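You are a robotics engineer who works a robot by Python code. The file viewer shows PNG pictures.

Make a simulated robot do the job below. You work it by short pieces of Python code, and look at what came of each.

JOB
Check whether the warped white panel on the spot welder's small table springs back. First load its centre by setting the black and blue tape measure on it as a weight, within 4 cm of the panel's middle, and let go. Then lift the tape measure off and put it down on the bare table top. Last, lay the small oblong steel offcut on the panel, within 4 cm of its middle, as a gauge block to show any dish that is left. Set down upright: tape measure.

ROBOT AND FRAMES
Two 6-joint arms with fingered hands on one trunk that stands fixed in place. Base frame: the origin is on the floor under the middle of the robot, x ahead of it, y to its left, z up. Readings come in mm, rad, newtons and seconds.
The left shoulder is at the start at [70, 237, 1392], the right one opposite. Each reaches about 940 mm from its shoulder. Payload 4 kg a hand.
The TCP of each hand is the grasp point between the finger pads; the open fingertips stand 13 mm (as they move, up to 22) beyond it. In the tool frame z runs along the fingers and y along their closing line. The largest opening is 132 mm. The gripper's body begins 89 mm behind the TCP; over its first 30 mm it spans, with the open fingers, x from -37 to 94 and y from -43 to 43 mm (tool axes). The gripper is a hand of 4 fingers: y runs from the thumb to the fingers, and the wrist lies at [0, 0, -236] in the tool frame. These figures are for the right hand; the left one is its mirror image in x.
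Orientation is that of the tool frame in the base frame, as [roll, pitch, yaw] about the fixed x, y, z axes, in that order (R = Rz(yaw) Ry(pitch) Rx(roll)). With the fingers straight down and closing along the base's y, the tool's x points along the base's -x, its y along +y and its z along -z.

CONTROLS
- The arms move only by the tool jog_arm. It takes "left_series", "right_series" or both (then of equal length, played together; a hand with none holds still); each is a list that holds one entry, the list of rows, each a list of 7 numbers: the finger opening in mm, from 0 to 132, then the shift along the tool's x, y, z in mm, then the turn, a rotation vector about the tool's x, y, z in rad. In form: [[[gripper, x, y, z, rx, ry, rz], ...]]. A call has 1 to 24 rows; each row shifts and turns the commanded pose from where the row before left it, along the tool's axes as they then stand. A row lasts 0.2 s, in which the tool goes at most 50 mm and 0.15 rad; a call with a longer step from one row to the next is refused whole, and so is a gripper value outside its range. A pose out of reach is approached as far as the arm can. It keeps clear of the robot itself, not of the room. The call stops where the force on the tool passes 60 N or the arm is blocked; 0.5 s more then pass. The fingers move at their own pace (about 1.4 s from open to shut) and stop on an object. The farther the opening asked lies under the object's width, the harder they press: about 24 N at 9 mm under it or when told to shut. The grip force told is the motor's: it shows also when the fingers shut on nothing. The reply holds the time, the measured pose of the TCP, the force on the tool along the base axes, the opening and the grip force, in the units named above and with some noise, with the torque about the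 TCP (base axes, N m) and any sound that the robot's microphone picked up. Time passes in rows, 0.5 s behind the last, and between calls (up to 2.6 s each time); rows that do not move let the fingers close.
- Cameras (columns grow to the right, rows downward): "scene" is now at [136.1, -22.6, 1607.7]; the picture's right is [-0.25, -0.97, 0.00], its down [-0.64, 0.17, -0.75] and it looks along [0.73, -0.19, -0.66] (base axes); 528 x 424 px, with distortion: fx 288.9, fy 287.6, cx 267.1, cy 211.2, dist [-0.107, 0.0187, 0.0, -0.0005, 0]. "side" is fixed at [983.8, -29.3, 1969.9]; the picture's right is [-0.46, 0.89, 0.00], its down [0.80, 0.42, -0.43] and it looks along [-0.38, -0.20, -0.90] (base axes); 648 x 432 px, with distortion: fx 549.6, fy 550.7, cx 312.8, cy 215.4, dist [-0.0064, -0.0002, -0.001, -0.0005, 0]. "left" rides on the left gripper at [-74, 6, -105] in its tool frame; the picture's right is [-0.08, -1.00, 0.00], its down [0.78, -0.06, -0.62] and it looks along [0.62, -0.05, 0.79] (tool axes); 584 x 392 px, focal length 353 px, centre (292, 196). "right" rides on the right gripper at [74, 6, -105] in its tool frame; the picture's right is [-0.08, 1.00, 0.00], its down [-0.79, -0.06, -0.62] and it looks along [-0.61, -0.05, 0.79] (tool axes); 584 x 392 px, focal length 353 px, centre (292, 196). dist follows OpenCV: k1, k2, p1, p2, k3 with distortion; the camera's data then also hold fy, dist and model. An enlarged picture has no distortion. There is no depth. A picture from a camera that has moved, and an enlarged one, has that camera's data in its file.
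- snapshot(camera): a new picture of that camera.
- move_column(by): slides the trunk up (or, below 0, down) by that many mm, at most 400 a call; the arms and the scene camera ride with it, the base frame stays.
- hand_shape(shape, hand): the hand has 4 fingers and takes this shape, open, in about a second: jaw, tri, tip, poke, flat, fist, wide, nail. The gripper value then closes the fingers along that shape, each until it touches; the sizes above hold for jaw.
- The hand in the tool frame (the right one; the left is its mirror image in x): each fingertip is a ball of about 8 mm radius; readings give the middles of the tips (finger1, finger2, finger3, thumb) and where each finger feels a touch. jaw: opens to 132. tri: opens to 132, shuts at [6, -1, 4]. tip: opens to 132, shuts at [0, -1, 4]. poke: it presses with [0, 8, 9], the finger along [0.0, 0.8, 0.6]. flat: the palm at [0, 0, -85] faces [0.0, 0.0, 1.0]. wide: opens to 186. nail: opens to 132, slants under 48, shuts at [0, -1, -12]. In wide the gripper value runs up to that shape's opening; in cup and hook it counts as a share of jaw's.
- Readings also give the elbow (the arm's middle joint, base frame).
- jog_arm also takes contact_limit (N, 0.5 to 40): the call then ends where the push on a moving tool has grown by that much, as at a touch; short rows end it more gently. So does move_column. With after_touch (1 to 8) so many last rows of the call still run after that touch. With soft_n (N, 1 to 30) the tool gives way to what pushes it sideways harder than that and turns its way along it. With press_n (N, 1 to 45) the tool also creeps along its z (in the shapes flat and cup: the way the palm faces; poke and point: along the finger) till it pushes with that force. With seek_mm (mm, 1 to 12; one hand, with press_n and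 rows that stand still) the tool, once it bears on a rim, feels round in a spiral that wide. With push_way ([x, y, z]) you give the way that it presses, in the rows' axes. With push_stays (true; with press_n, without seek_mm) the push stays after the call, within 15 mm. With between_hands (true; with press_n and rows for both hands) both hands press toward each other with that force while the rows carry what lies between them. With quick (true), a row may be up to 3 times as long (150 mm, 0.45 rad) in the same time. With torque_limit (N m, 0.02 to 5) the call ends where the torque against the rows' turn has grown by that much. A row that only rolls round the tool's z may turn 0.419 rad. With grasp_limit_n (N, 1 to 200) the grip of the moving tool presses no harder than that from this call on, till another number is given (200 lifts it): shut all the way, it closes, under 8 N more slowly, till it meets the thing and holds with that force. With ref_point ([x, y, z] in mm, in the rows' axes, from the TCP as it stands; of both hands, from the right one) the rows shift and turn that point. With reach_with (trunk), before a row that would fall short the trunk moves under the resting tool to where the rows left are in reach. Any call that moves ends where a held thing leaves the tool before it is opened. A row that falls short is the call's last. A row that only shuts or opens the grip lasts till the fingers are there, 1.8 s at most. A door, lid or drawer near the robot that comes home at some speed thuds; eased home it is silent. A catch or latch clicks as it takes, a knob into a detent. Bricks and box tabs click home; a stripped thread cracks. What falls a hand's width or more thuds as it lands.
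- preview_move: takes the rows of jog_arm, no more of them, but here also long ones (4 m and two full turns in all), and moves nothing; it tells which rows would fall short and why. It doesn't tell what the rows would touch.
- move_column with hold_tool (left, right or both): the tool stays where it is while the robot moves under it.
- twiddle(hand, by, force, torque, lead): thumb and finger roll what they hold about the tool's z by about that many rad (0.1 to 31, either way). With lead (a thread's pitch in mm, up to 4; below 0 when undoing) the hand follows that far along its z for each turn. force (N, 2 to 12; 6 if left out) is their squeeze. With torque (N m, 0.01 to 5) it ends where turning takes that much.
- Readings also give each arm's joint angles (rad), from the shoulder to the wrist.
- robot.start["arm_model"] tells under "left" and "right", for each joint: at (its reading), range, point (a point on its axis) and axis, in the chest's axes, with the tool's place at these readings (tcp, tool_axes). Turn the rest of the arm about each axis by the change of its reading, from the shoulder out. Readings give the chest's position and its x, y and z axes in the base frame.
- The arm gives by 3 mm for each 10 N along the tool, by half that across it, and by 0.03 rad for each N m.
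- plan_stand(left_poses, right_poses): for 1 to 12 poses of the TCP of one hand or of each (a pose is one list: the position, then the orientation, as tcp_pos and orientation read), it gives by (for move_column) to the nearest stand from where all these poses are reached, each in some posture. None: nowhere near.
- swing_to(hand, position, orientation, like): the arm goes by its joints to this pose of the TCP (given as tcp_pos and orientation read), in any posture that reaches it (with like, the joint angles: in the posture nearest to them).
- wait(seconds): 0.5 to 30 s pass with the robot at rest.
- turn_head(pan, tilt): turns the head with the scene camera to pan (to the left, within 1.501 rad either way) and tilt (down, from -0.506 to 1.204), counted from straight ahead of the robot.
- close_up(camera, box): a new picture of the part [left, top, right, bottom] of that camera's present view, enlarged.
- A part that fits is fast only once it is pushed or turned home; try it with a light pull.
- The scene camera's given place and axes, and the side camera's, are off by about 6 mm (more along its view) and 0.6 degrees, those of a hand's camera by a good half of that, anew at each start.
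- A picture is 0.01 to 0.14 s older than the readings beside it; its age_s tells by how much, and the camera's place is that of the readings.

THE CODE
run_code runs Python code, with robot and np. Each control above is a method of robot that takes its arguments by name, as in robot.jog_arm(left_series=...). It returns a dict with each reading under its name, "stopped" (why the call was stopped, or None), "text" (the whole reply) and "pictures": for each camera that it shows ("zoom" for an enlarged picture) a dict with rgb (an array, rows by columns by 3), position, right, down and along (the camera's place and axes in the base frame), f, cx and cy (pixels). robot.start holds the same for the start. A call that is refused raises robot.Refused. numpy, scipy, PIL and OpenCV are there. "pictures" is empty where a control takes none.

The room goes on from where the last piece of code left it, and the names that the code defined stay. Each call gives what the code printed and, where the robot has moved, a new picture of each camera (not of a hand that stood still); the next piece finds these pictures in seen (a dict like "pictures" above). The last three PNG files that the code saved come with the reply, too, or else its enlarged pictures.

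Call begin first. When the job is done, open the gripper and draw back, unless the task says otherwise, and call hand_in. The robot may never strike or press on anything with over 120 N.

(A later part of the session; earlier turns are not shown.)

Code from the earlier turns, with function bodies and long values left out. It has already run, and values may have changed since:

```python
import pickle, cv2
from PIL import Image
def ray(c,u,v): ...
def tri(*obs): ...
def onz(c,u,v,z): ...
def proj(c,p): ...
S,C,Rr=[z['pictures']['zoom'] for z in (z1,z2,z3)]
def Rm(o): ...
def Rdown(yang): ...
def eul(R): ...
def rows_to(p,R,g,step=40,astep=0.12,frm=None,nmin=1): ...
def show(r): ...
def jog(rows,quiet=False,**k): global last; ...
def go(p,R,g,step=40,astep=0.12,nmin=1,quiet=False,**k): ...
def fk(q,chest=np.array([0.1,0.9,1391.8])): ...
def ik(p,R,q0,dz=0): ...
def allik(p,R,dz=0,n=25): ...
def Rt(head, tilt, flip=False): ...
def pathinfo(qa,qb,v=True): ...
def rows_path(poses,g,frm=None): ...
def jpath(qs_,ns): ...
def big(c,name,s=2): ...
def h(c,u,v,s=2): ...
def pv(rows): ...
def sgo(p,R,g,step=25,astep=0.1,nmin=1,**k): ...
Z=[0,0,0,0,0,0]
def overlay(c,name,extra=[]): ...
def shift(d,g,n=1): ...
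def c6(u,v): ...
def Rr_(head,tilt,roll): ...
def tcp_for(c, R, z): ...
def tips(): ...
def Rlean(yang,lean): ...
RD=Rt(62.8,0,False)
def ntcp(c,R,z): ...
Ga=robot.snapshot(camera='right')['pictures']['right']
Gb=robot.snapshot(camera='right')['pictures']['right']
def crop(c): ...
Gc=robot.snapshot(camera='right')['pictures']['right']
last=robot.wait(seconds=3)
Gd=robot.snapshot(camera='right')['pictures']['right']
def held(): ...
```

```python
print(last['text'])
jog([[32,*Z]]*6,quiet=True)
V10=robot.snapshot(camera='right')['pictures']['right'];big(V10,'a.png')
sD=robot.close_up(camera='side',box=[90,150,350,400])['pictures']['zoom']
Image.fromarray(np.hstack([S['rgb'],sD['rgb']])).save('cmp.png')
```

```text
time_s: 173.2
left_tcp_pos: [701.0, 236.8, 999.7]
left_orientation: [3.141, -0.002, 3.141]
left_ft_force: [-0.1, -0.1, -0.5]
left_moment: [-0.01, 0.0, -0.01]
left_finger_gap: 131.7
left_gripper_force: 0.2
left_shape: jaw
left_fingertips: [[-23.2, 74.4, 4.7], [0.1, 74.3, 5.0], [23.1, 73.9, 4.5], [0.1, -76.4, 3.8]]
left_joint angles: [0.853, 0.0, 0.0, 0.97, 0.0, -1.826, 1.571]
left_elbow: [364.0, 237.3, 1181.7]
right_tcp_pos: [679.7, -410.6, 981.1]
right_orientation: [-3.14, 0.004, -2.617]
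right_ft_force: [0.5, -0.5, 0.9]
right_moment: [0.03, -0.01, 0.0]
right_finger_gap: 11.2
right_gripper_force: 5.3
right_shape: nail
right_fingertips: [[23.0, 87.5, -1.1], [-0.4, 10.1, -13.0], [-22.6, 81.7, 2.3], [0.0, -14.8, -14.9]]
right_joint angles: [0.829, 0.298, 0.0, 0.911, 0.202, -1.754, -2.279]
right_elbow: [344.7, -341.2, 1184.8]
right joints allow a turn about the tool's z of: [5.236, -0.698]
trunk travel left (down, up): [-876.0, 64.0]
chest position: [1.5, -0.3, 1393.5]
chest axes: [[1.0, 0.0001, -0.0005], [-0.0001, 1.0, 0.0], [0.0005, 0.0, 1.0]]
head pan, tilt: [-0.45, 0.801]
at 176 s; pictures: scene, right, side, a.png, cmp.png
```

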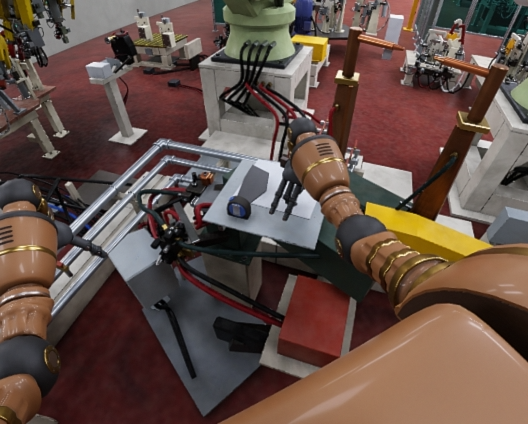

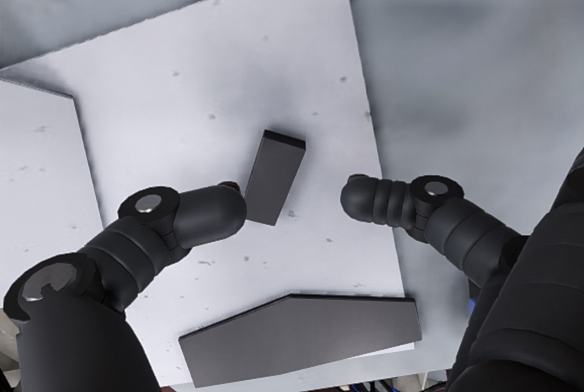

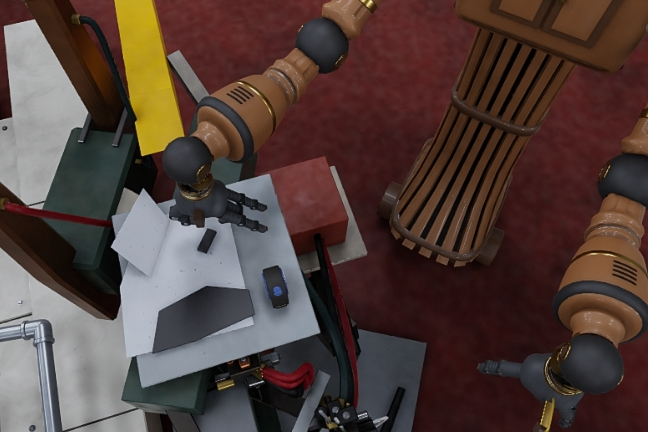

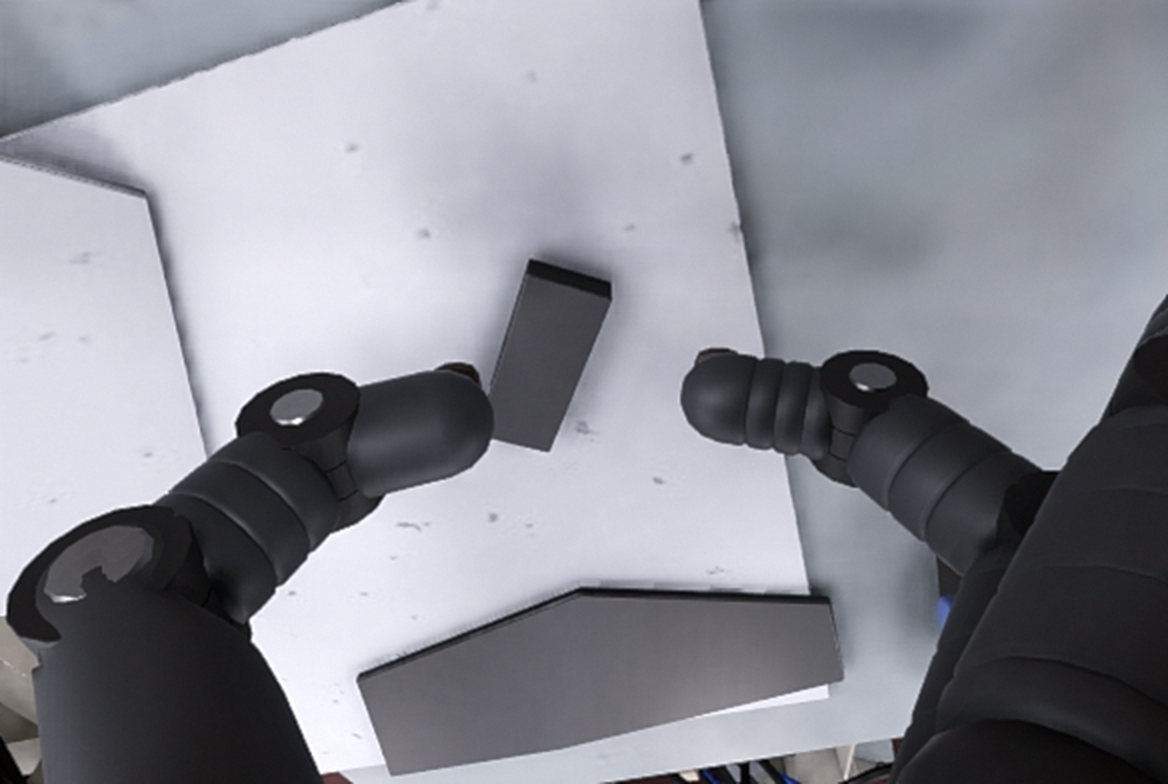

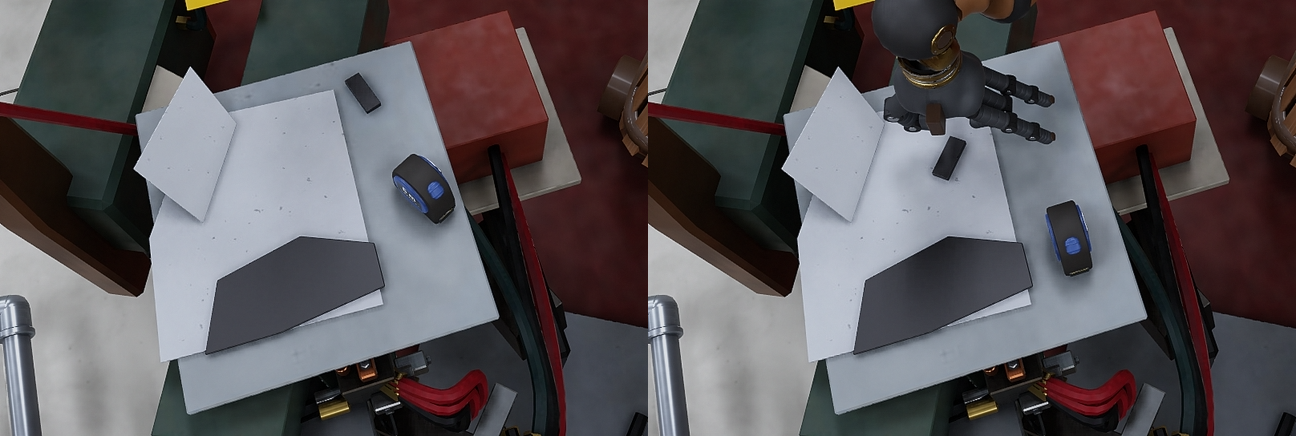

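```python
q4=np.array([onz(*h(V10,*uv),949) for uv in [(528,275),(611,299),(549,450)]]);print(q4)
ctr=(q4[0]+q4[2])/2;ax=q4[2]-q4[1];hd=np.degrees(np.arctan2(ax[1],ax[0]));print(ctr,hd,np.linalg.norm(ax),np.linalg.norm(q4[1]-q4[0]))
print('dark corner',onz(*h(V10,581,595),945.5))
qc=np.array(last['right_joint angles'])
for dz in (0,-100,-170):
    for p,R in [([*ctr[:2],938],Rlean(hd+90,2)),([*ctr[:2],955],Rlean(hd+90,10)),([*ctr[:2],955],Rlean(45,10)),([*ctr[:2],955],Rlean(-14,10)),([780,-418,945],Rlean(-14,10))]:
        q,e,pts=ik(np.array(p,float),R,qc,dz);print(dz,np.round(p),q,round(e,1),pts[3].round())
```

```text
[[ 685.425 -421.16   949.   ]
 [ 682.926 -402.231  949.   ]
 [ 730.733 -396.113  949.   ]]
[ 708.079 -408.637  949.   ] 7.292887018161349 48.196903922447675 19.09288320413988
dark corner [ 788.01  -359.534  945.5  ]
0 [ 708. -409.  938.] [ 1.053  0.267  0.     0.375  0.165 -1.457 -1.952] 0.0 [ 386. -330. 1248.]
0 [ 708. -409.  955.] [ 1.171  0.307  0.     0.179  0.28  -1.431 -2.033] 3.6 [ 396. -344. 1288.]
0 [ 708. -409.  955.] [ 0.859  0.327  0.     0.756  0.361 -1.55  -1.018] 0.0 [ 347. -351. 1194.]
0 [ 708. -409.  955.] [ 0.77   0.282  0.     0.935  0.19  -1.548  0.076] 0.0 [ 332. -335. 1167.]
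0 [ 780 -418  945] [ 1.163  0.24   0.     0.179  0.096 -1.124  0.002] 15.2 [ 402. -321. 1283.]
-100 [ 708. -409.  938.] [ 1.011  0.291  0.     0.743  0.19  -1.783 -1.909] 0.0 [ 377. -339. 1136.]
-100 [ 708. -409.  955.] [ 1.093  0.332  0.     0.615  0.317 -1.795 -1.94 ] 0.0 [ 385. -353. 1164.]
-100 [ 708. -409.  955.] [ 0.908  0.355  0.     0.956  0.377 -1.79  -0.958] 0.0 [ 354. -360. 1110.]
-100 [ 708. -409.  955.] [ 0.839  0.306  0.     1.103  0.202 -1.784  0.092] 0.0 [ 345. -344. 1087.]
-100 [ 780 -418  945] [ 1.255  0.251  0.     0.292  0.076 -1.382  0.004] 0.0 [ 409. -325. 1214.]
-170 [ 708. -409.  938.] [ 1.076  0.3    0.     0.826  0.185 -1.929 -1.901] 0.0 [ 386. -342. 1087.]
-170 [ 708. -409.  955.] [ 1.156  0.341  0.     0.7    0.314 -1.939 -1.912] 0.0 [ 391. -355. 1115.]
-170 [ 708. -409.  955.] [ 0.993  0.365  0.     1.011  0.375 -1.926 -0.936] 0.0 [ 367. -364. 1065.]
-170 [ 708. -409.  955.] [ 0.929  0.315  0.     1.151  0.198 -1.921  0.09 ] 0.0 [ 361. -347. 1043.]
-170 [ 780 -418  945] [ 1.252  0.259  0.     0.501  0.08  -1.588  0.013] 0.0 [ 408. -327. 1143.]
at 176 s; pictures: none, as the robot has not moved
```

```python
sgo([706,-410,975],Rlean(97.3,0),31,step=6,astep=0.06,quiet=True)
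print(ik(np.array([706,-410,975.]),Rlean(97.3,0),last['right_joint angles'],-140)[:2],ik(np.array([782,-418,945.]),Rlean(-14,11),[1.2,.25,0,.5,0.05,-1.6,0.2],-140)[:2])
last=robot.move_column(by=-140,hold_tool='right');show(last);print(last['chest position'],last['left_tcp_pos'],last['left_ft_force'])
V11=robot.snapshot(camera='right')['pictures']['right'];big(V11,'a.png')
```

```text
every row is in reach
(array([ 1.065,  0.294,  0.   ,  0.872,  0.152, -1.951, -1.9  ]), np.float64(1.9182952238031403e-13)) (array([ 1.211,  0.257,  0.   ,  0.491,  0.087, -1.521,  0.016]), np.float64(2.637867941658944e-13))
{'right_tcp_pos': [707.3, -409.6, 974.4], 'right_orientation': [3.141, -0.004, -3.013], 'right_ft_force': [0.6, -0.7, 0.2], 'right_moment': [0.0, 0.0, 0.03], 'right_finger_gap': 31.5, 'right_gripper_force': 0.0, 'right_fingertips': [[23.3, 102.8, -11.0], [-0.6, 23.3, -10.7], [-22.8, 102.1, -11.7], [-0.1, -25.3, -12.8]], 'right_joint angles': [1.068, 0.288, 0.0, 0.859, 0.147, -1.946, -1.901], 'right_elbow': [385.0, -339.1, 1118.6]} stopped: None t 180.7
[-0.3, 0.2, 1254.4] [700.4, 237.9, 860.1] [-0.4, -0.6, 0.7]
at 181 s; pictures: scene, right, left, side, a.png
```

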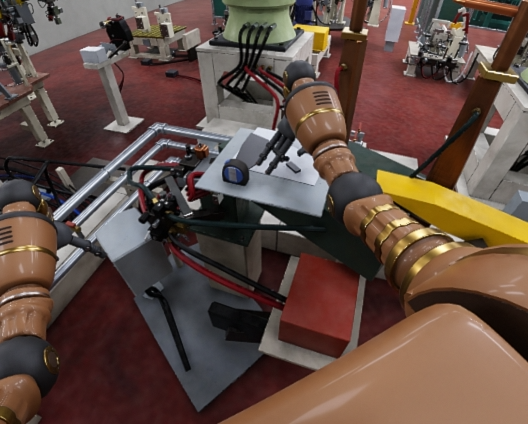

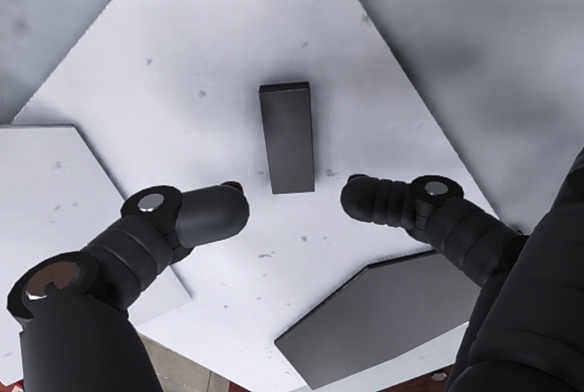

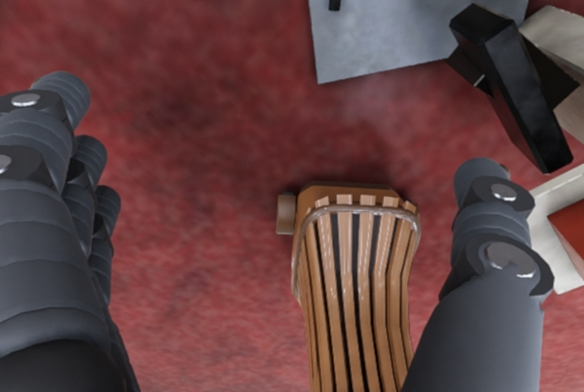

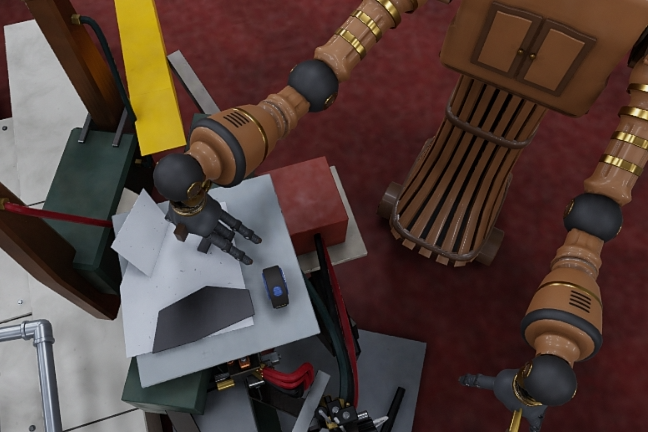

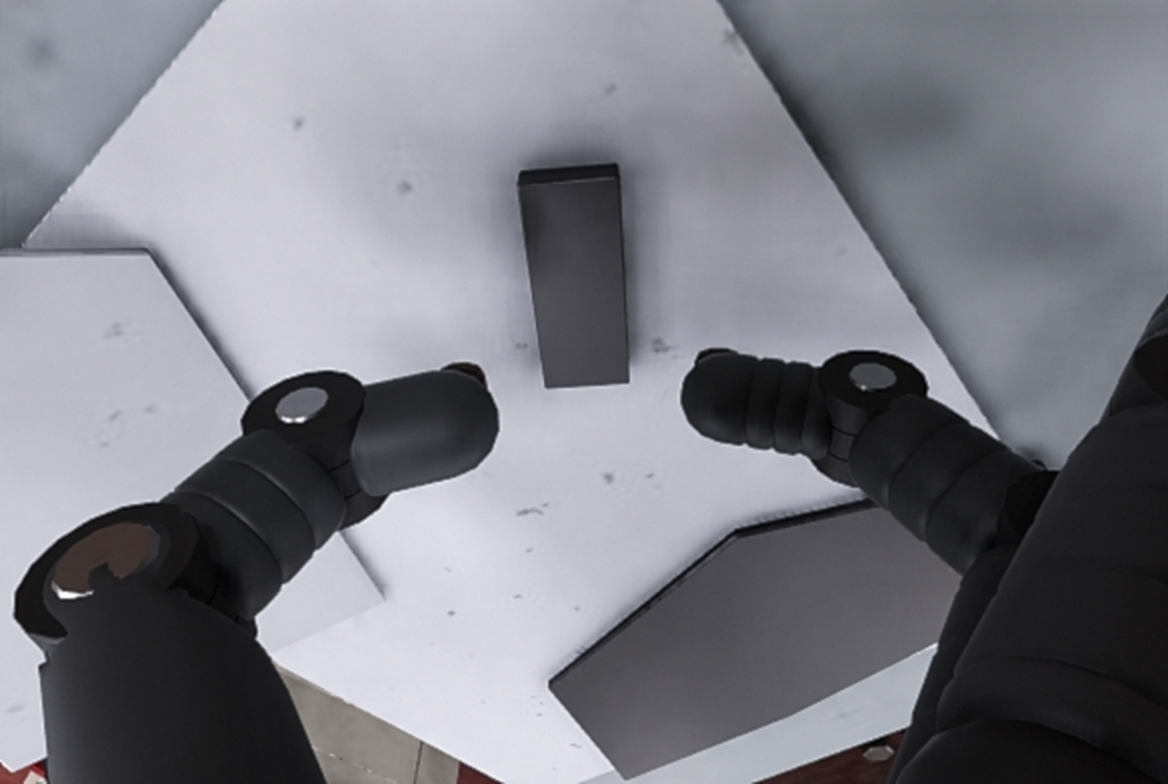

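```python
cs4=np.array([onz(*h(V11,*uv),949) for uv in [(518,184),(620,177),(629,382),(545,388)]]);print(cs4,cs4.mean(0))
ax=cs4[2]+cs4[3]-cs4[0]-cs4[1];hd=np.degrees(np.arctan2(ax[1],ax[0]));print(hd)
RD2=Rlean(hd+90,1.5);c4=cs4.mean(0)[:2]
def ntcp(c,R,z): return np.array([c[0],c[1],z])-R@np.array([0,-1,-5.])*np.array([1,1,0])
sgo(ntcp(c4,RD2,953),RD2,31,step=3,contact_limit=3,quiet=True);print(tips()[[1,3]].mean(0))
sgo(ntcp(c4,RD2,934),RD2,31,step=1,contact_limit=2.5)
print(tips(),tips()[[1,3]].mean(0))
V12=robot.snapshot(camera='right')['pictures']['right'];big(V12,'a.png')
```

```text
[[ 684.78  -422.409  949.   ]
 [ 682.435 -403.152  949.   ]
 [ 730.672 -397.122  949.   ]
 [ 733.412 -416.478  949.   ]] [ 707.825 -409.79   949.   ]
7.039317453748334
every row is in reach
[ 707.559 -410.12   964.125]
every row is in reach
{'right_tcp_pos': [707.5, -408.2, 938.8], 'right_orientation': [3.119, 0.002, -3.016], 'right_ft_force': [2.3, 0.5, 1.6], 'right_moment': [-0.03, -0.01, 0.01], 'right_finger_gap': 31.5, 'right_gripper_force': 0.0, 'right_fingertips': [[23.3, 102.8, -11.0], [-0.6, 23.3, -10.7], [-22.8, 102.1, -11.7], [-0.1, -25.3, -12.8]], 'right_touch': [None, None, None, [-0.3, -24.3, -2.7]], 'right_joint angles': [1.031, 0.291, 0.0, 0.819, 0.176, -1.871, -1.897], 'right_elbow': [380.7, -337.1, 1105.6]} stopped: stopped in row 18 (right hand): the force on the tool changed by as much as was asked; the commanded pose now lies on the row's line, as far along as the tool got t 186.9
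["right joints allow a turn about the tool's z of: [4.887, -1.047]", "stopped in row 18 (right hand): the force on the tool changed by as much as was asked; the commanded pose now lies on the row's line, as far along as the tool got"]
[[ 671.515 -309.404  952.073]
 [ 705.185 -385.257  950.025]
 [ 717.34  -304.34   952.849]
 [ 710.78  -433.572  951.025]] [ 707.982 -409.414  950.525]
at 187 s; pictures: scene, right, side, a.png
```

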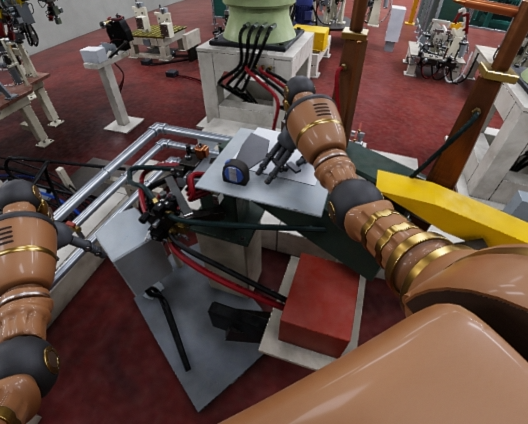

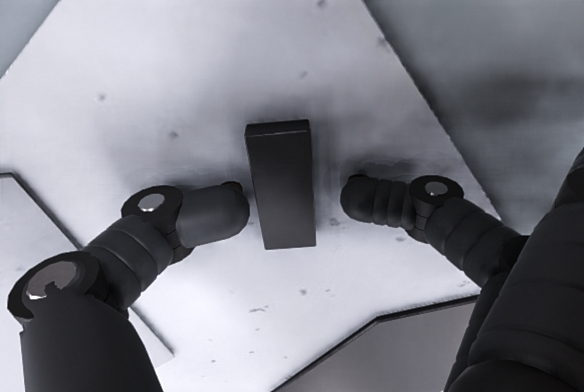

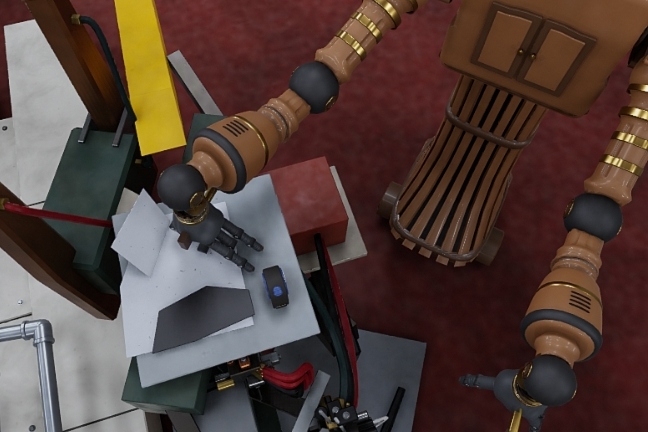

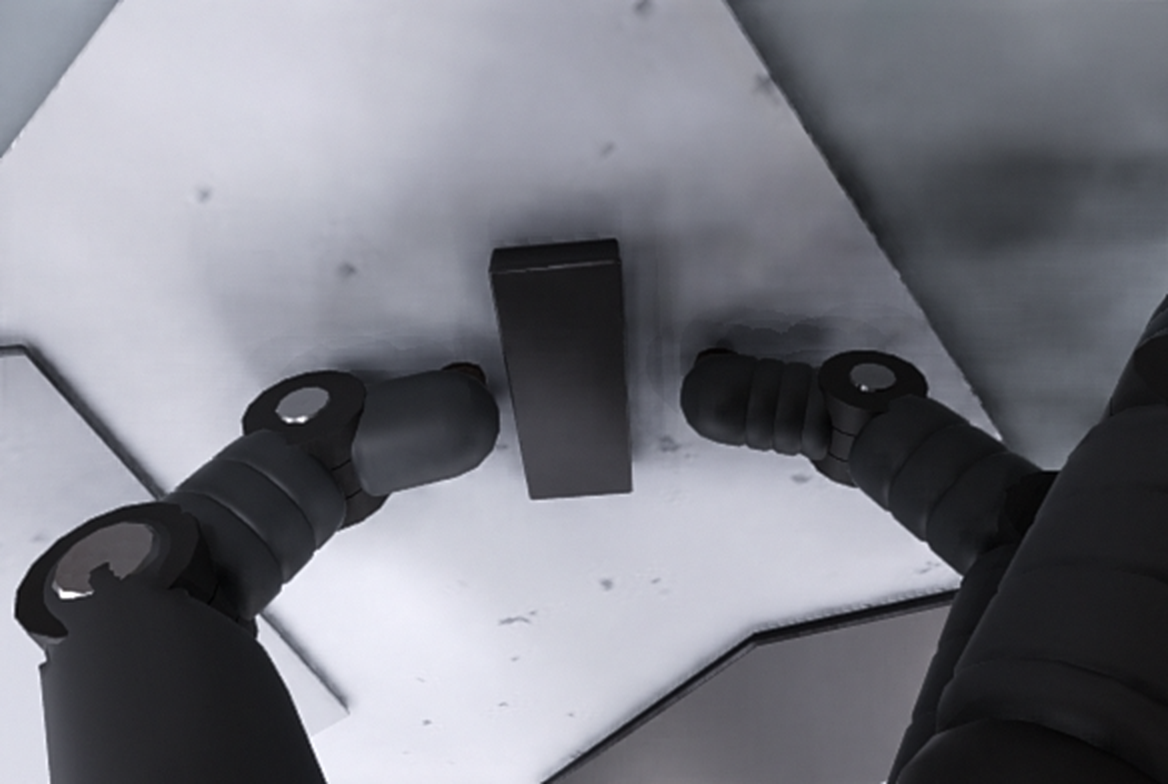

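```python
jog([[31,0,0,-2.5,0,0,0],[31,0.4,-1.3,0,0,0,0],[31,0.4,-1.3,0,0,0,0],[31,0,0,1.5,0,0,0]],quiet=True)
jog([[31,*Z]]*6,press_n=6)
Ga=robot.snapshot(camera='right')['pictures']['right']
jog([[0,*Z]]*8,grasp_limit_n=8,press_n=6)
Gb=robot.snapshot(camera='right')['pictures']['right']
Image.fromarray(np.hstack([crop(x) for x in (Ga,Gb)])).save('g.png')
```

```text
{'right_tcp_pos': [707.1, -410.8, 937.1], 'right_orientation': [3.123, 0.004, -3.016], 'right_ft_force': [-1.1, 1.0, 8.2], 'right_mean force': [-0.1, 0.27, 5.1], 'right_moment': [-0.1, -0.02, 0.0], 'right_finger_gap': 31.0, 'right_gripper_force': 0.0, 'right_fingertips': [[23.3, 102.8, -11.0], [0.2, 23.5, -11.1], [-22.8, 102.1, -11.7], [-0.1, -25.3, -12.8]], 'right_touch': [None, [2.0, 18.4, -2.9], None, [0.5, -24.8, -1.8]], 'right_joint angles': [1.026, 0.297, 0.0, 0.824, 0.18, -1.869, -1.899], 'right_elbow': [380.2, -341.3, 1104.0]} stopped: None t 189.7
["right joints allow a turn about the tool's z of: [4.887, -1.047]"]
{'right_tcp_pos': [706.9, -408.2, 937.9], 'right_orientation': [3.101, 0.003, -3.011], 'right_ft_force': [-1.6, 2.6, 7.0], 'right_mean force': [-0.27, 0.15, 5.92], 'right_moment': [0.55, 0.1, 0.09], 'right_finger_gap': 14.9, 'right_gripper_force': 7.7, 'right_fingertips': [[22.8, 91.7, -2.3], [-0.1, 12.9, -11.3], [-22.9, 89.8, -2.7], [0.1, -19.3, -14.4]], 'right_touch': [[22.8, 90.4, 3.0], [0.0, 8.8, -10.8], [-23.5, 89.6, 4.0], [0.4, -12.8, -11.8]], 'right_joint angles': [1.035, 0.298, 0.0, 0.806, 0.199, -1.869, -1.904], 'right_elbow': [378.3, -340.5, 1106.2]} stopped: None t 191.8
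["right joints allow a turn about the tool's z of: [4.887, -1.047]"]
at 192 s; pictures: scene, right, side, g.png
```

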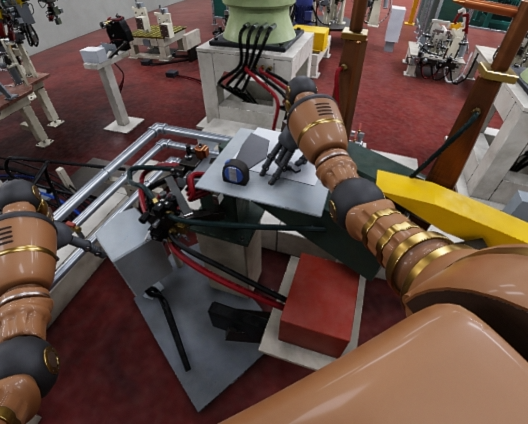

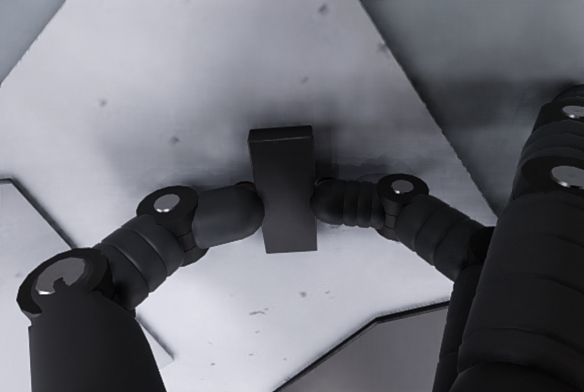

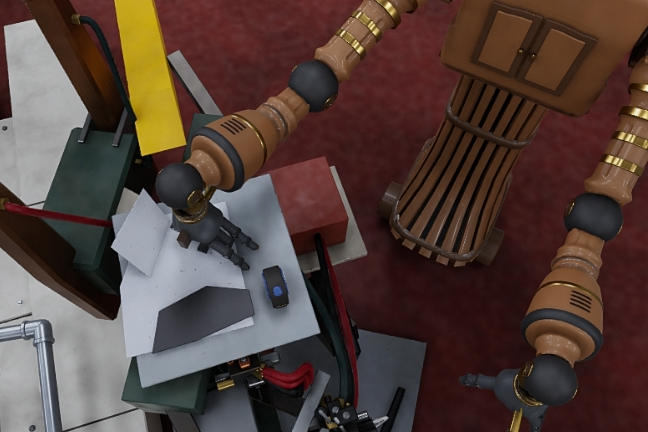

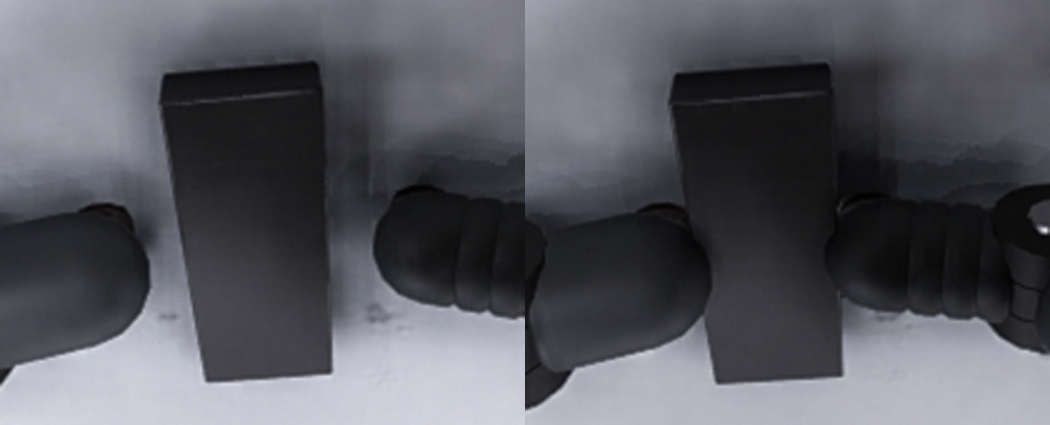

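```python
def held():
    t=last.get('right_touch');ok=last['stopped'] is None and last['right_finger_gap']>13 and t is not None and t[1] is not None
    print(last['right_tcp_pos'],last['right_finger_gap'],t,last['right_fingertips'],last['right_ft_force'],last['stopped'])
    if not ok: raise Exception('check grip')
sgo([707,-409,950],Rlean(97,11),0,step=1.2,astep=0.015,quiet=True);held()
last=robot.wait(seconds=1);show(last);print(tips())
Gc=robot.snapshot(camera='right')['pictures']['right']
Image.fromarray(np.hstack([crop(x) for x in (Gb,Gc)])).save('g.png')
```

```text
every row is in reach
[707.9, -411.0, 945.8] 14.6 [None, [0.4, 7.5, -11.5], None, [0.3, -12.6, -11.8]] [[22.6, 84.9, 0.9], [-0.1, 12.9, -11.3], [-24.3, 79.8, 3.2], [0.3, -19.9, -12.7]] [-0.1, -0.9, -1.1] None
{'right_tcp_pos': [707.7, -411.0, 946.0], 'right_orientation': [2.967, -0.004, -3.028], 'right_ft_force': [-0.1, 0.4, -0.3], 'right_mean force': [0.23, 0.23, -0.55], 'right_moment': [-0.04, 0.0, -0.01], 'right_finger_gap': 14.6, 'right_gripper_force': 8.1, 'right_fingertips': [[22.6, 84.9, 0.9], [-0.1, 12.9, -11.3], [-24.3, 79.8, 3.2], [0.3, -19.9, -12.7]], 'right_touch': [None, [0.3, 7.5, -10.1], None, [0.4, -12.3, -11.5]], 'right_joint angles': [1.11, 0.34, 0.0, 0.667, 0.319, -1.862, -1.913], 'right_elbow': [391.2, -355.3, 1129.3]} stopped: None t 195.5
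[[ 675.806 -330.33   959.952]
 [ 706.635 -400.311  959.369]
 [ 722.915 -329.608  956.613]
 [ 709.909 -432.693  955.051]]
at 195 s; pictures: scene, right, side, g.png
```

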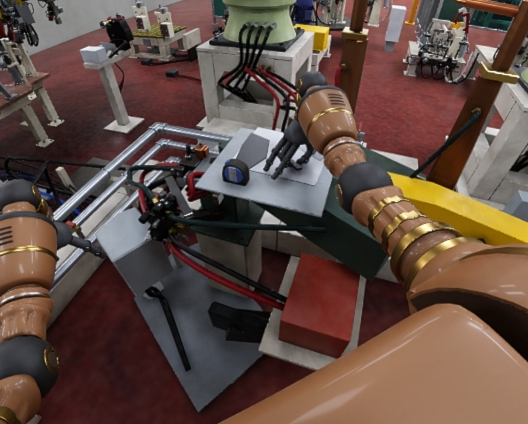

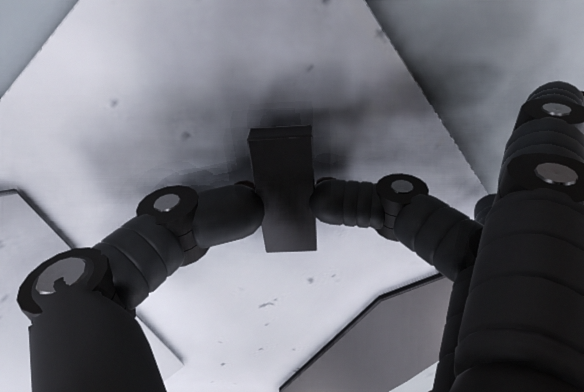

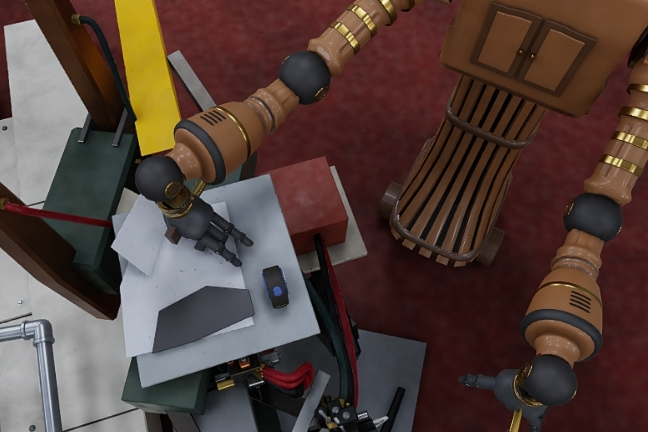

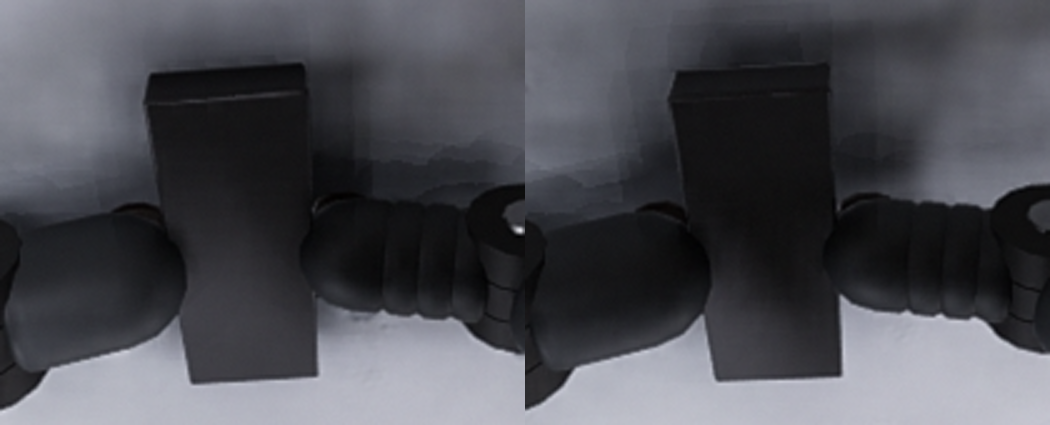

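```python
sgo([707,-411,951],Rlean(97,11),0,step=1.5,quiet=True);held()
for ya in (72,46,20,-5):
    sgo([707,-411,951],Rlean(ya,11),0,step=4,astep=0.045,quiet=True);held()
Gd=robot.snapshot(camera='right')['pictures']['right']
Image.fromarray(np.hstack([crop(x) for x in (Gc,Gd)])).save('g.png');print(tips())
```

```text
every row is in reach
[707.0, -411.0, 951.5] 14.6 [None, [-0.5, 7.1, -10.6], None, [-0.1, -12.5, -10.5]] [[22.6, 84.9, 0.9], [-0.1, 12.9, -11.3], [-24.3, 79.8, 3.2], [0.3, -19.9, -12.7]] [-0.4, -0.5, -0.7] None
every row is in reach
[707.3, -409.0, 950.4] 14.6 [None, [-0.2, 7.3, -11.2], None, [0.4, -13.1, -11.7]] [[22.9, 86.4, 1.6], [-0.1, 12.9, -11.3], [-24.3, 79.8, 3.2], [0.3, -19.9, -12.7]] [0.2, 0.0, 0.0] None
every row is in reach
[704.2, -414.8, 951.3] 14.6 [None, [0.4, 7.2, -10.2], None, [0.9, -13.1, -10.6]] [[22.7, 86.0, 0.5], [-0.1, 12.9, -11.3], [-24.3, 79.8, 3.2], [0.3, -19.9, -12.7]] [0.3, 0.6, 0.1] None
every row is in reach
[708.9, -409.9, 951.5] 14.6 [None, [-0.2, 6.6, -10.9], None, [-0.3, -12.2, -10.8]] [[22.7, 86.0, 0.5], [-0.1, 12.9, -11.3], [-24.3, 79.8, 3.2], [0.3, -19.9, -12.7]] [-0.3, 0.1, -0.2] None
every row is in reach
[708.5, -411.2, 949.6] 14.6 [None, [-0.3, 6.8, -10.7], None, [-0.2, -13.0, -10.8]] [[22.7, 86.0, 0.5], [-0.1, 12.9, -11.3], [-24.3, 79.8, 3.2], [0.3, -19.9, -12.7]] [0.2, 1.0, -1.2] None
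[[ 794.752 -395.888  965.017]
 [ 719.034 -412.19   963.097]
 [ 785.107 -442.234  961.308]
 [ 686.699 -408.984  958.387]]
at 209 s; pictures: scene, right, side, g.png
```

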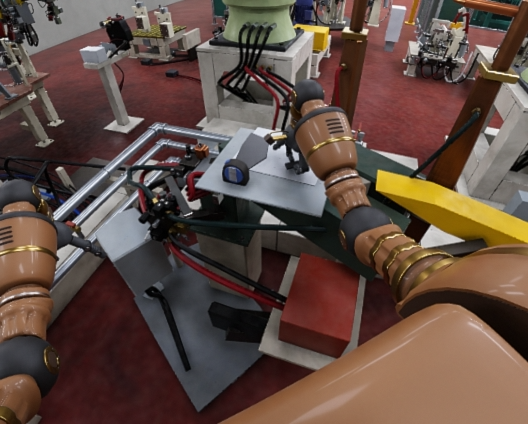

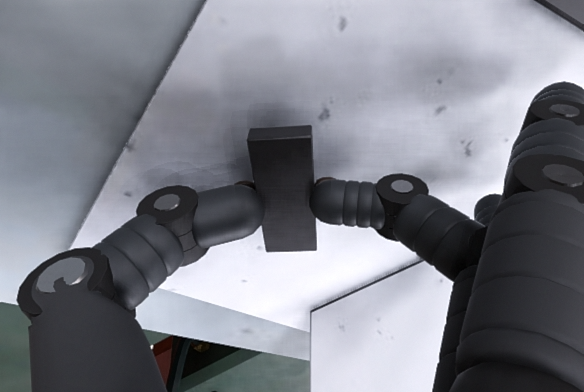

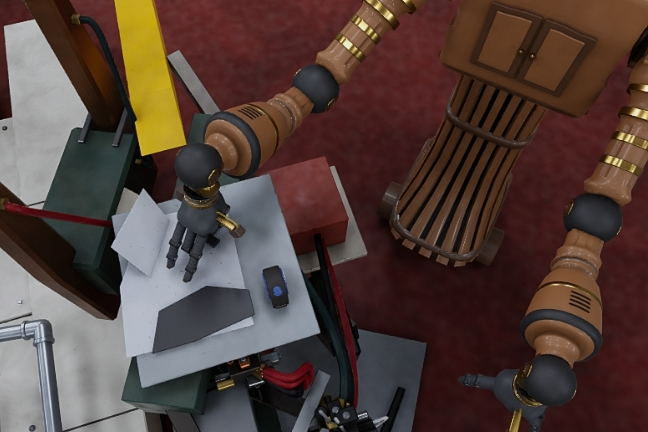

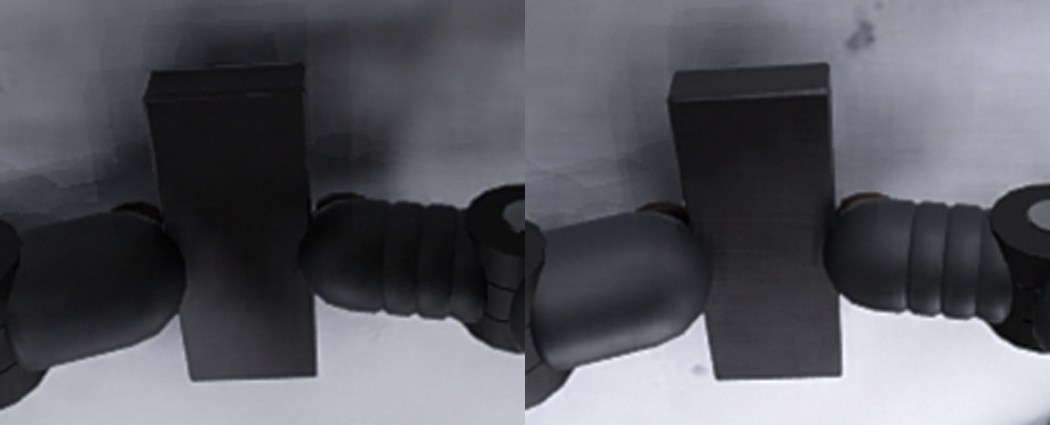

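```python
print(ik(np.array([787,-419,942.]),Rlean(-22,11),last['right_joint angles'],-138)[:2])
sgo([748,-414,952],Rlean(-5,11),0,step=3,quiet=True);held()
sgo([787,-418,952],Rlean(-5,11),0,step=3,quiet=True);held()
sgo([787,-420,951],Rlean(-21,11),0,step=3,astep=0.04,quiet=True);held()
print(tips(),last['right_joint angles'])
overlay(robot.snapshot(camera='right')['pictures']['right'],'o.png',[[784,-362.3,945.5],[821.7,-467.5,943.6],[780.8,-420.8,941]])
```

```text
(array([ 1.278,  0.243,  0.   ,  0.347,  0.04 , -1.444,  0.156]), np.float64(2.481763678128957e-12))
every row is in reach
[747.7, -412.3, 951.8] 12.8 [None, [0.2, 7.4, -5.9], None, [0.3, -13.0, -5.4]] [[22.7, 86.0, 0.5], [-0.6, 12.4, -9.4], [-22.9, 78.6, 3.0], [0.8, -19.8, -13.4]] [-0.4, 0.0, -0.7] None
Traceback (most recent call last):
  File "code59", line 3, in <module>
    sgo([748,-414,952],Rlean(-5,11),0,step=3,quiet=True);held()
                                                         ~~~~^^
  File "code57", line 5, in held
    if not ok: raise Exception('check grip')
               ^^^^^^^^^^^^^^^^^^^^^^^^^^^^^
Exception: check grip
at 212 s; pictures: scene, right, side
```

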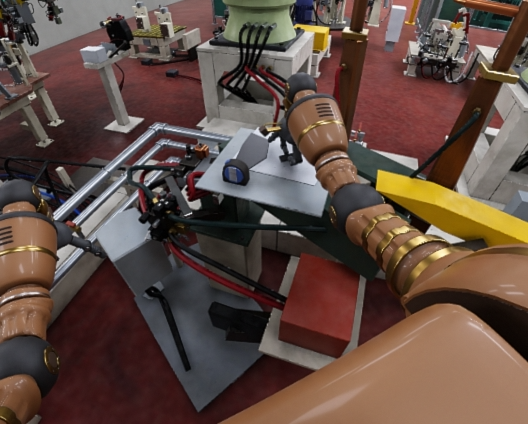

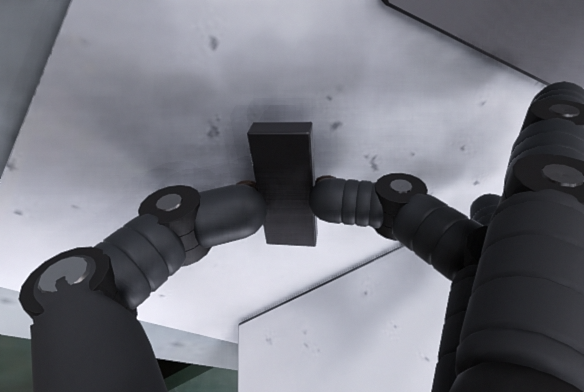

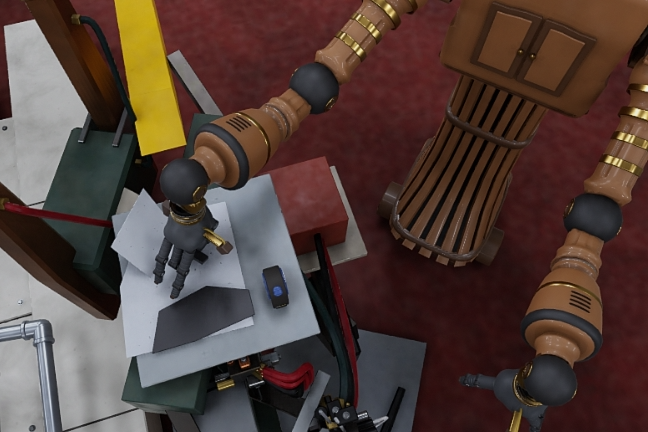

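```python
last=robot.wait(seconds=0.5);show(last)
V13=robot.snapshot(camera='right')['pictures']['right'];overlay(V13,'o.png',[[784,-362.3,945.5],[821.7,-467.5,943.6],[780.8,-420.8,941]])
```

```text
{'right_tcp_pos': [747.5, -412.3, 951.6], 'right_orientation': [2.945, -0.004, 1.488], 'right_ft_force': [-0.5, 0.1, -0.9], 'right_mean force': [-0.28, -0.05, -0.65], 'right_moment': [-0.02, -0.01, -0.02], 'right_finger_gap': 12.8, 'right_gripper_force': 7.8, 'right_fingertips': [[22.7, 86.0, 0.5], [-0.6, 12.4, -9.4], [-22.9, 78.6, 3.0], [0.8, -19.8, -13.4]], 'right_touch': [None, [-0.2, 7.3, -5.7], None, [-0.1, -12.6, -4.4]], 'right_joint angles': [1.005, 0.295, 0.0, 0.901, 0.192, -1.724, -0.103], 'right_elbow': [375.3, -341.3, 1096.1]} stopped: None t 212.6
at 213 s; pictures: scene, side, o.png
```

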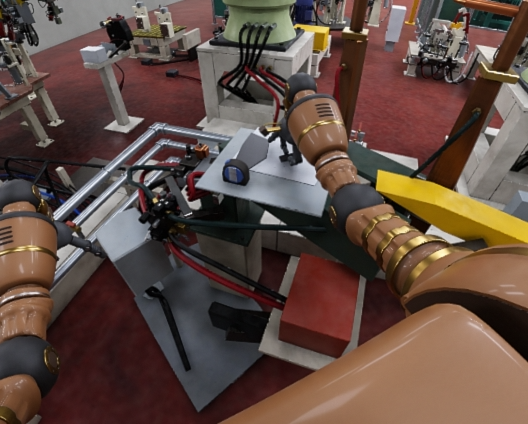

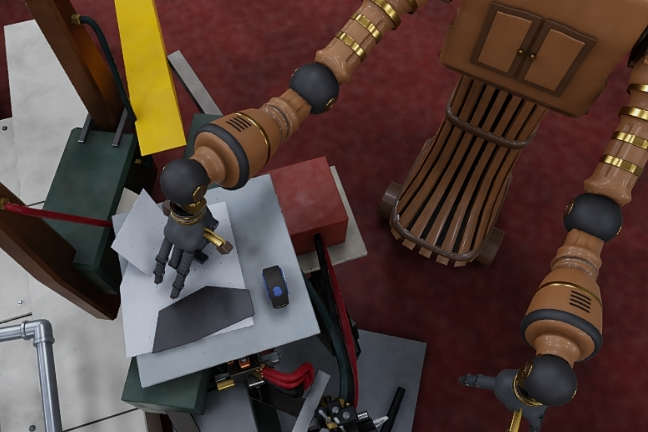

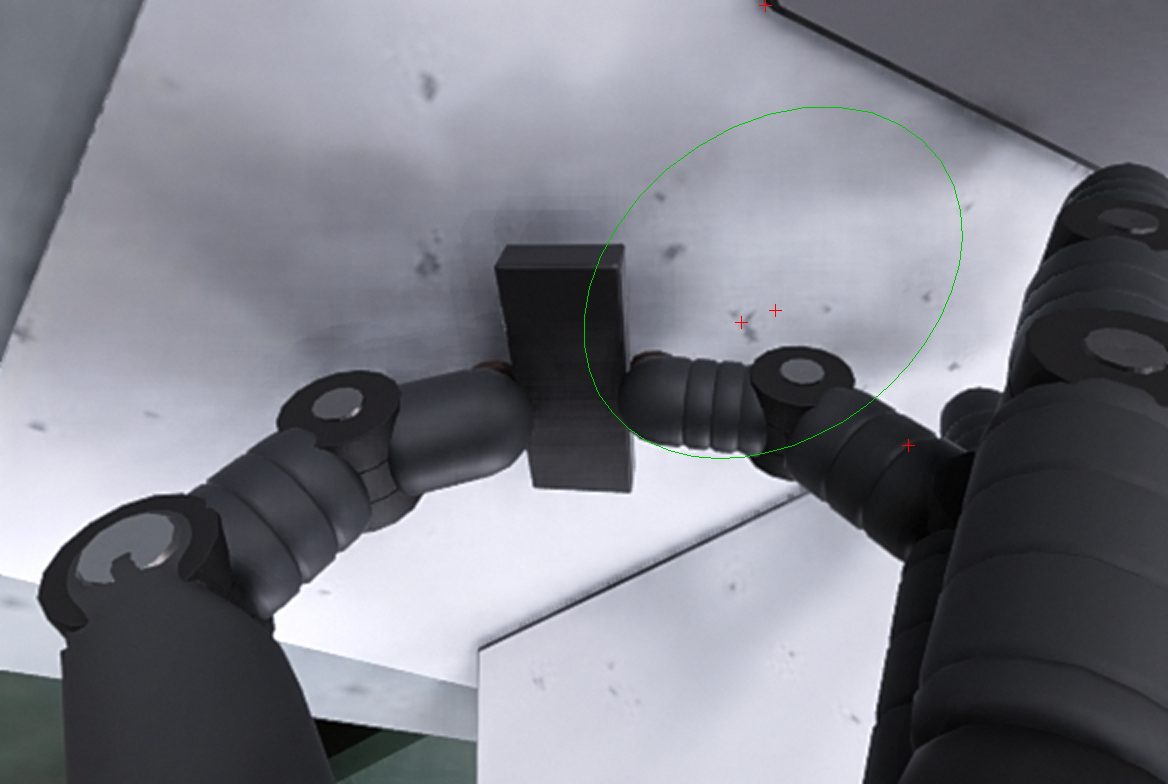

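```python
def held2():
    t=last.get('right_touch');print(last['right_tcp_pos'],last['right_finger_gap'],t,last['right_ft_force'],last['stopped'])
    if last['stopped'] or t is None or t[1] is None: raise Exception('check grip')
sgo([767,-416,949],Rlean(-12,11),0,step=1.3,astep=0.02,quiet=True);held2()
sgo([786,-420,948],Rlean(-20,11),0,step=1.3,astep=0.02,quiet=True);held2()
print(tips(),last['right_joint angles'])
overlay(robot.snapshot(camera='right')['pictures']['right'],'o.png',[[784,-362.3,945.5],[821.7,-467.5,943.6]])
```

```text
every row is in reach
[767.2, -417.3, 949.1] 11.6 [None, [0.4, 7.1, -3.9], None, [0.4, -12.6, -4.3]] [0.2, 0.1, -0.8] None
every row is in reach
[786.4, -420.5, 947.9] 11.6 [None, [-0.4, 6.7, -3.9], None, [-0.3, -13.5, -3.9]] [0.3, -1.1, -1.2] None
[[ 873.621 -427.654  963.802]
 [ 795.97  -424.538  959.501]
 [ 850.467 -467.697  959.781]
 [ 766.866 -413.672  955.786]] [1.243, 0.25, 0.0, 0.436, 0.056, -1.494, 0.119]
at 220 s; pictures: scene, right, side, o.png
```

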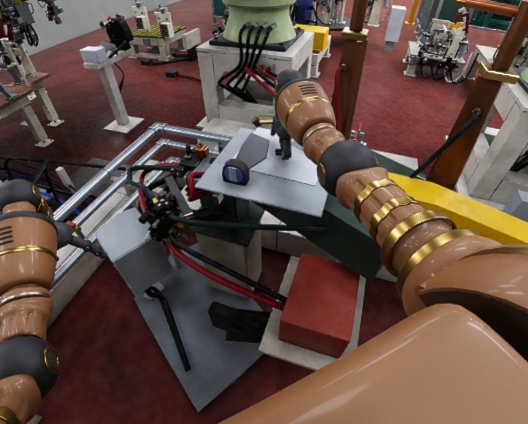

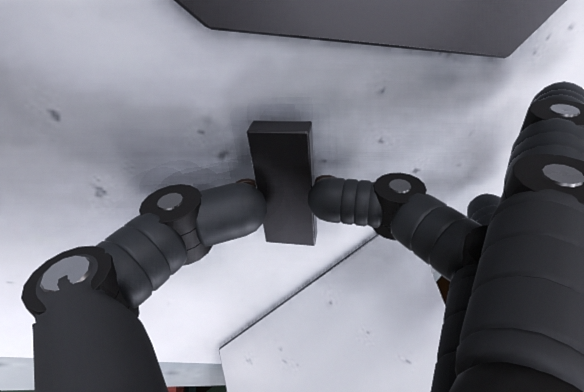

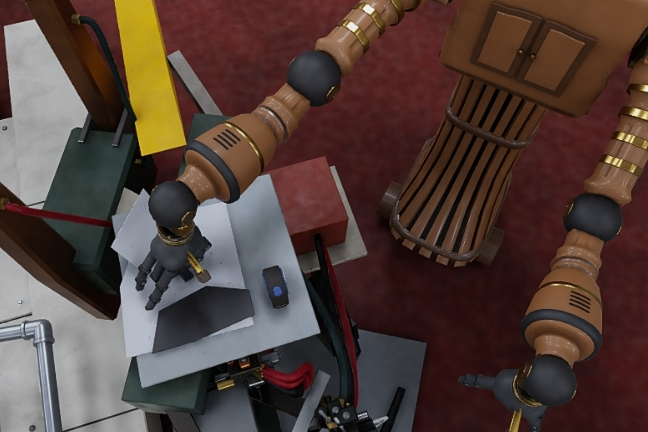

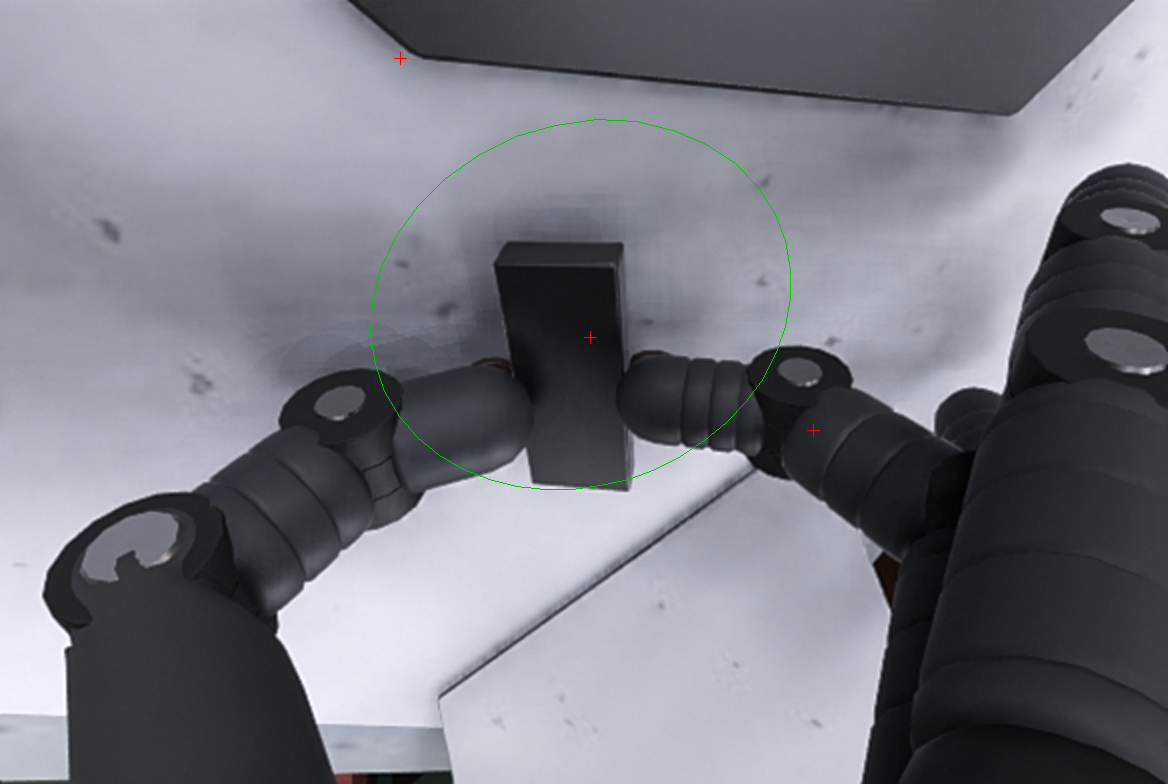

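```python
jog(shift([0,0,-10],0,16),contact_limit=2)
last=robot.wait(seconds=0.6);show(last);print(tips())
```

```text
{'right_tcp_pos': [784.4, -420.5, 946.5], 'right_orientation': [2.949, 0.0, 1.225], 'right_ft_force': [0.8, 0.4, -1.2], 'right_moment': [0.0, 0.03, -0.02], 'right_finger_gap': 11.6, 'right_gripper_force': 8.0, 'right_fingertips': [[22.7, 86.0, 0.5], [-0.6, 12.4, -9.4], [-22.8, 77.1, 3.0], [-0.2, -18.8, -11.7]], 'right_touch': [None, [-0.5, 6.6, -4.7], None, [-0.1, -12.8, -4.2]], 'right_joint angles': [1.227, 0.251, 0.0, 0.461, 0.061, -1.504, 0.12], 'right_elbow': [406.7, -324.6, 1166.5]} stopped: stopped in row 6 (right hand): the force on the tool changed by as much as was asked; the commanded pose now lies on the row's line, as far along as the tool got t 221.2
["right joints allow a turn about the tool's z of: [2.793, -3.142]", "stopped in row 6 (right hand): the force on the tool changed by as much as was asked; the commanded pose now lies on the row's line, as far along as the tool got"]
{'right_tcp_pos': [784.8, -422.2, 946.8], 'right_orientation': [2.947, 0.0, 1.225], 'right_ft_force': [0.6, -0.3, -1.4], 'right_mean force': [-0.06, -0.01, -0.53], 'right_moment': [0.0, 0.03, 0.01], 'right_finger_gap': 11.6, 'right_gripper_force': 7.7, 'right_fingertips': [[22.7, 86.0, 0.5], [-0.6, 12.4, -9.4], [-22.8, 77.1, 3.0], [-0.2, -18.8, -11.7]], 'right_touch': [None, [0.1, 7.2, -4.0], None, [0.0, -13.0, -3.6]], 'right_joint angles': [1.234, 0.253, 0.0, 0.449, 0.059, -1.497, 0.119], 'right_elbow': [409.1, -325.6, 1168.3]} stopped: None t 221.8
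[[ 871.967 -429.476  962.939]
 [ 794.332 -426.272  958.42 ]
 [ 848.785 -469.487  958.765]
 [ 765.25  -415.369  954.644]]
at 222 s; pictures: scene, side
```

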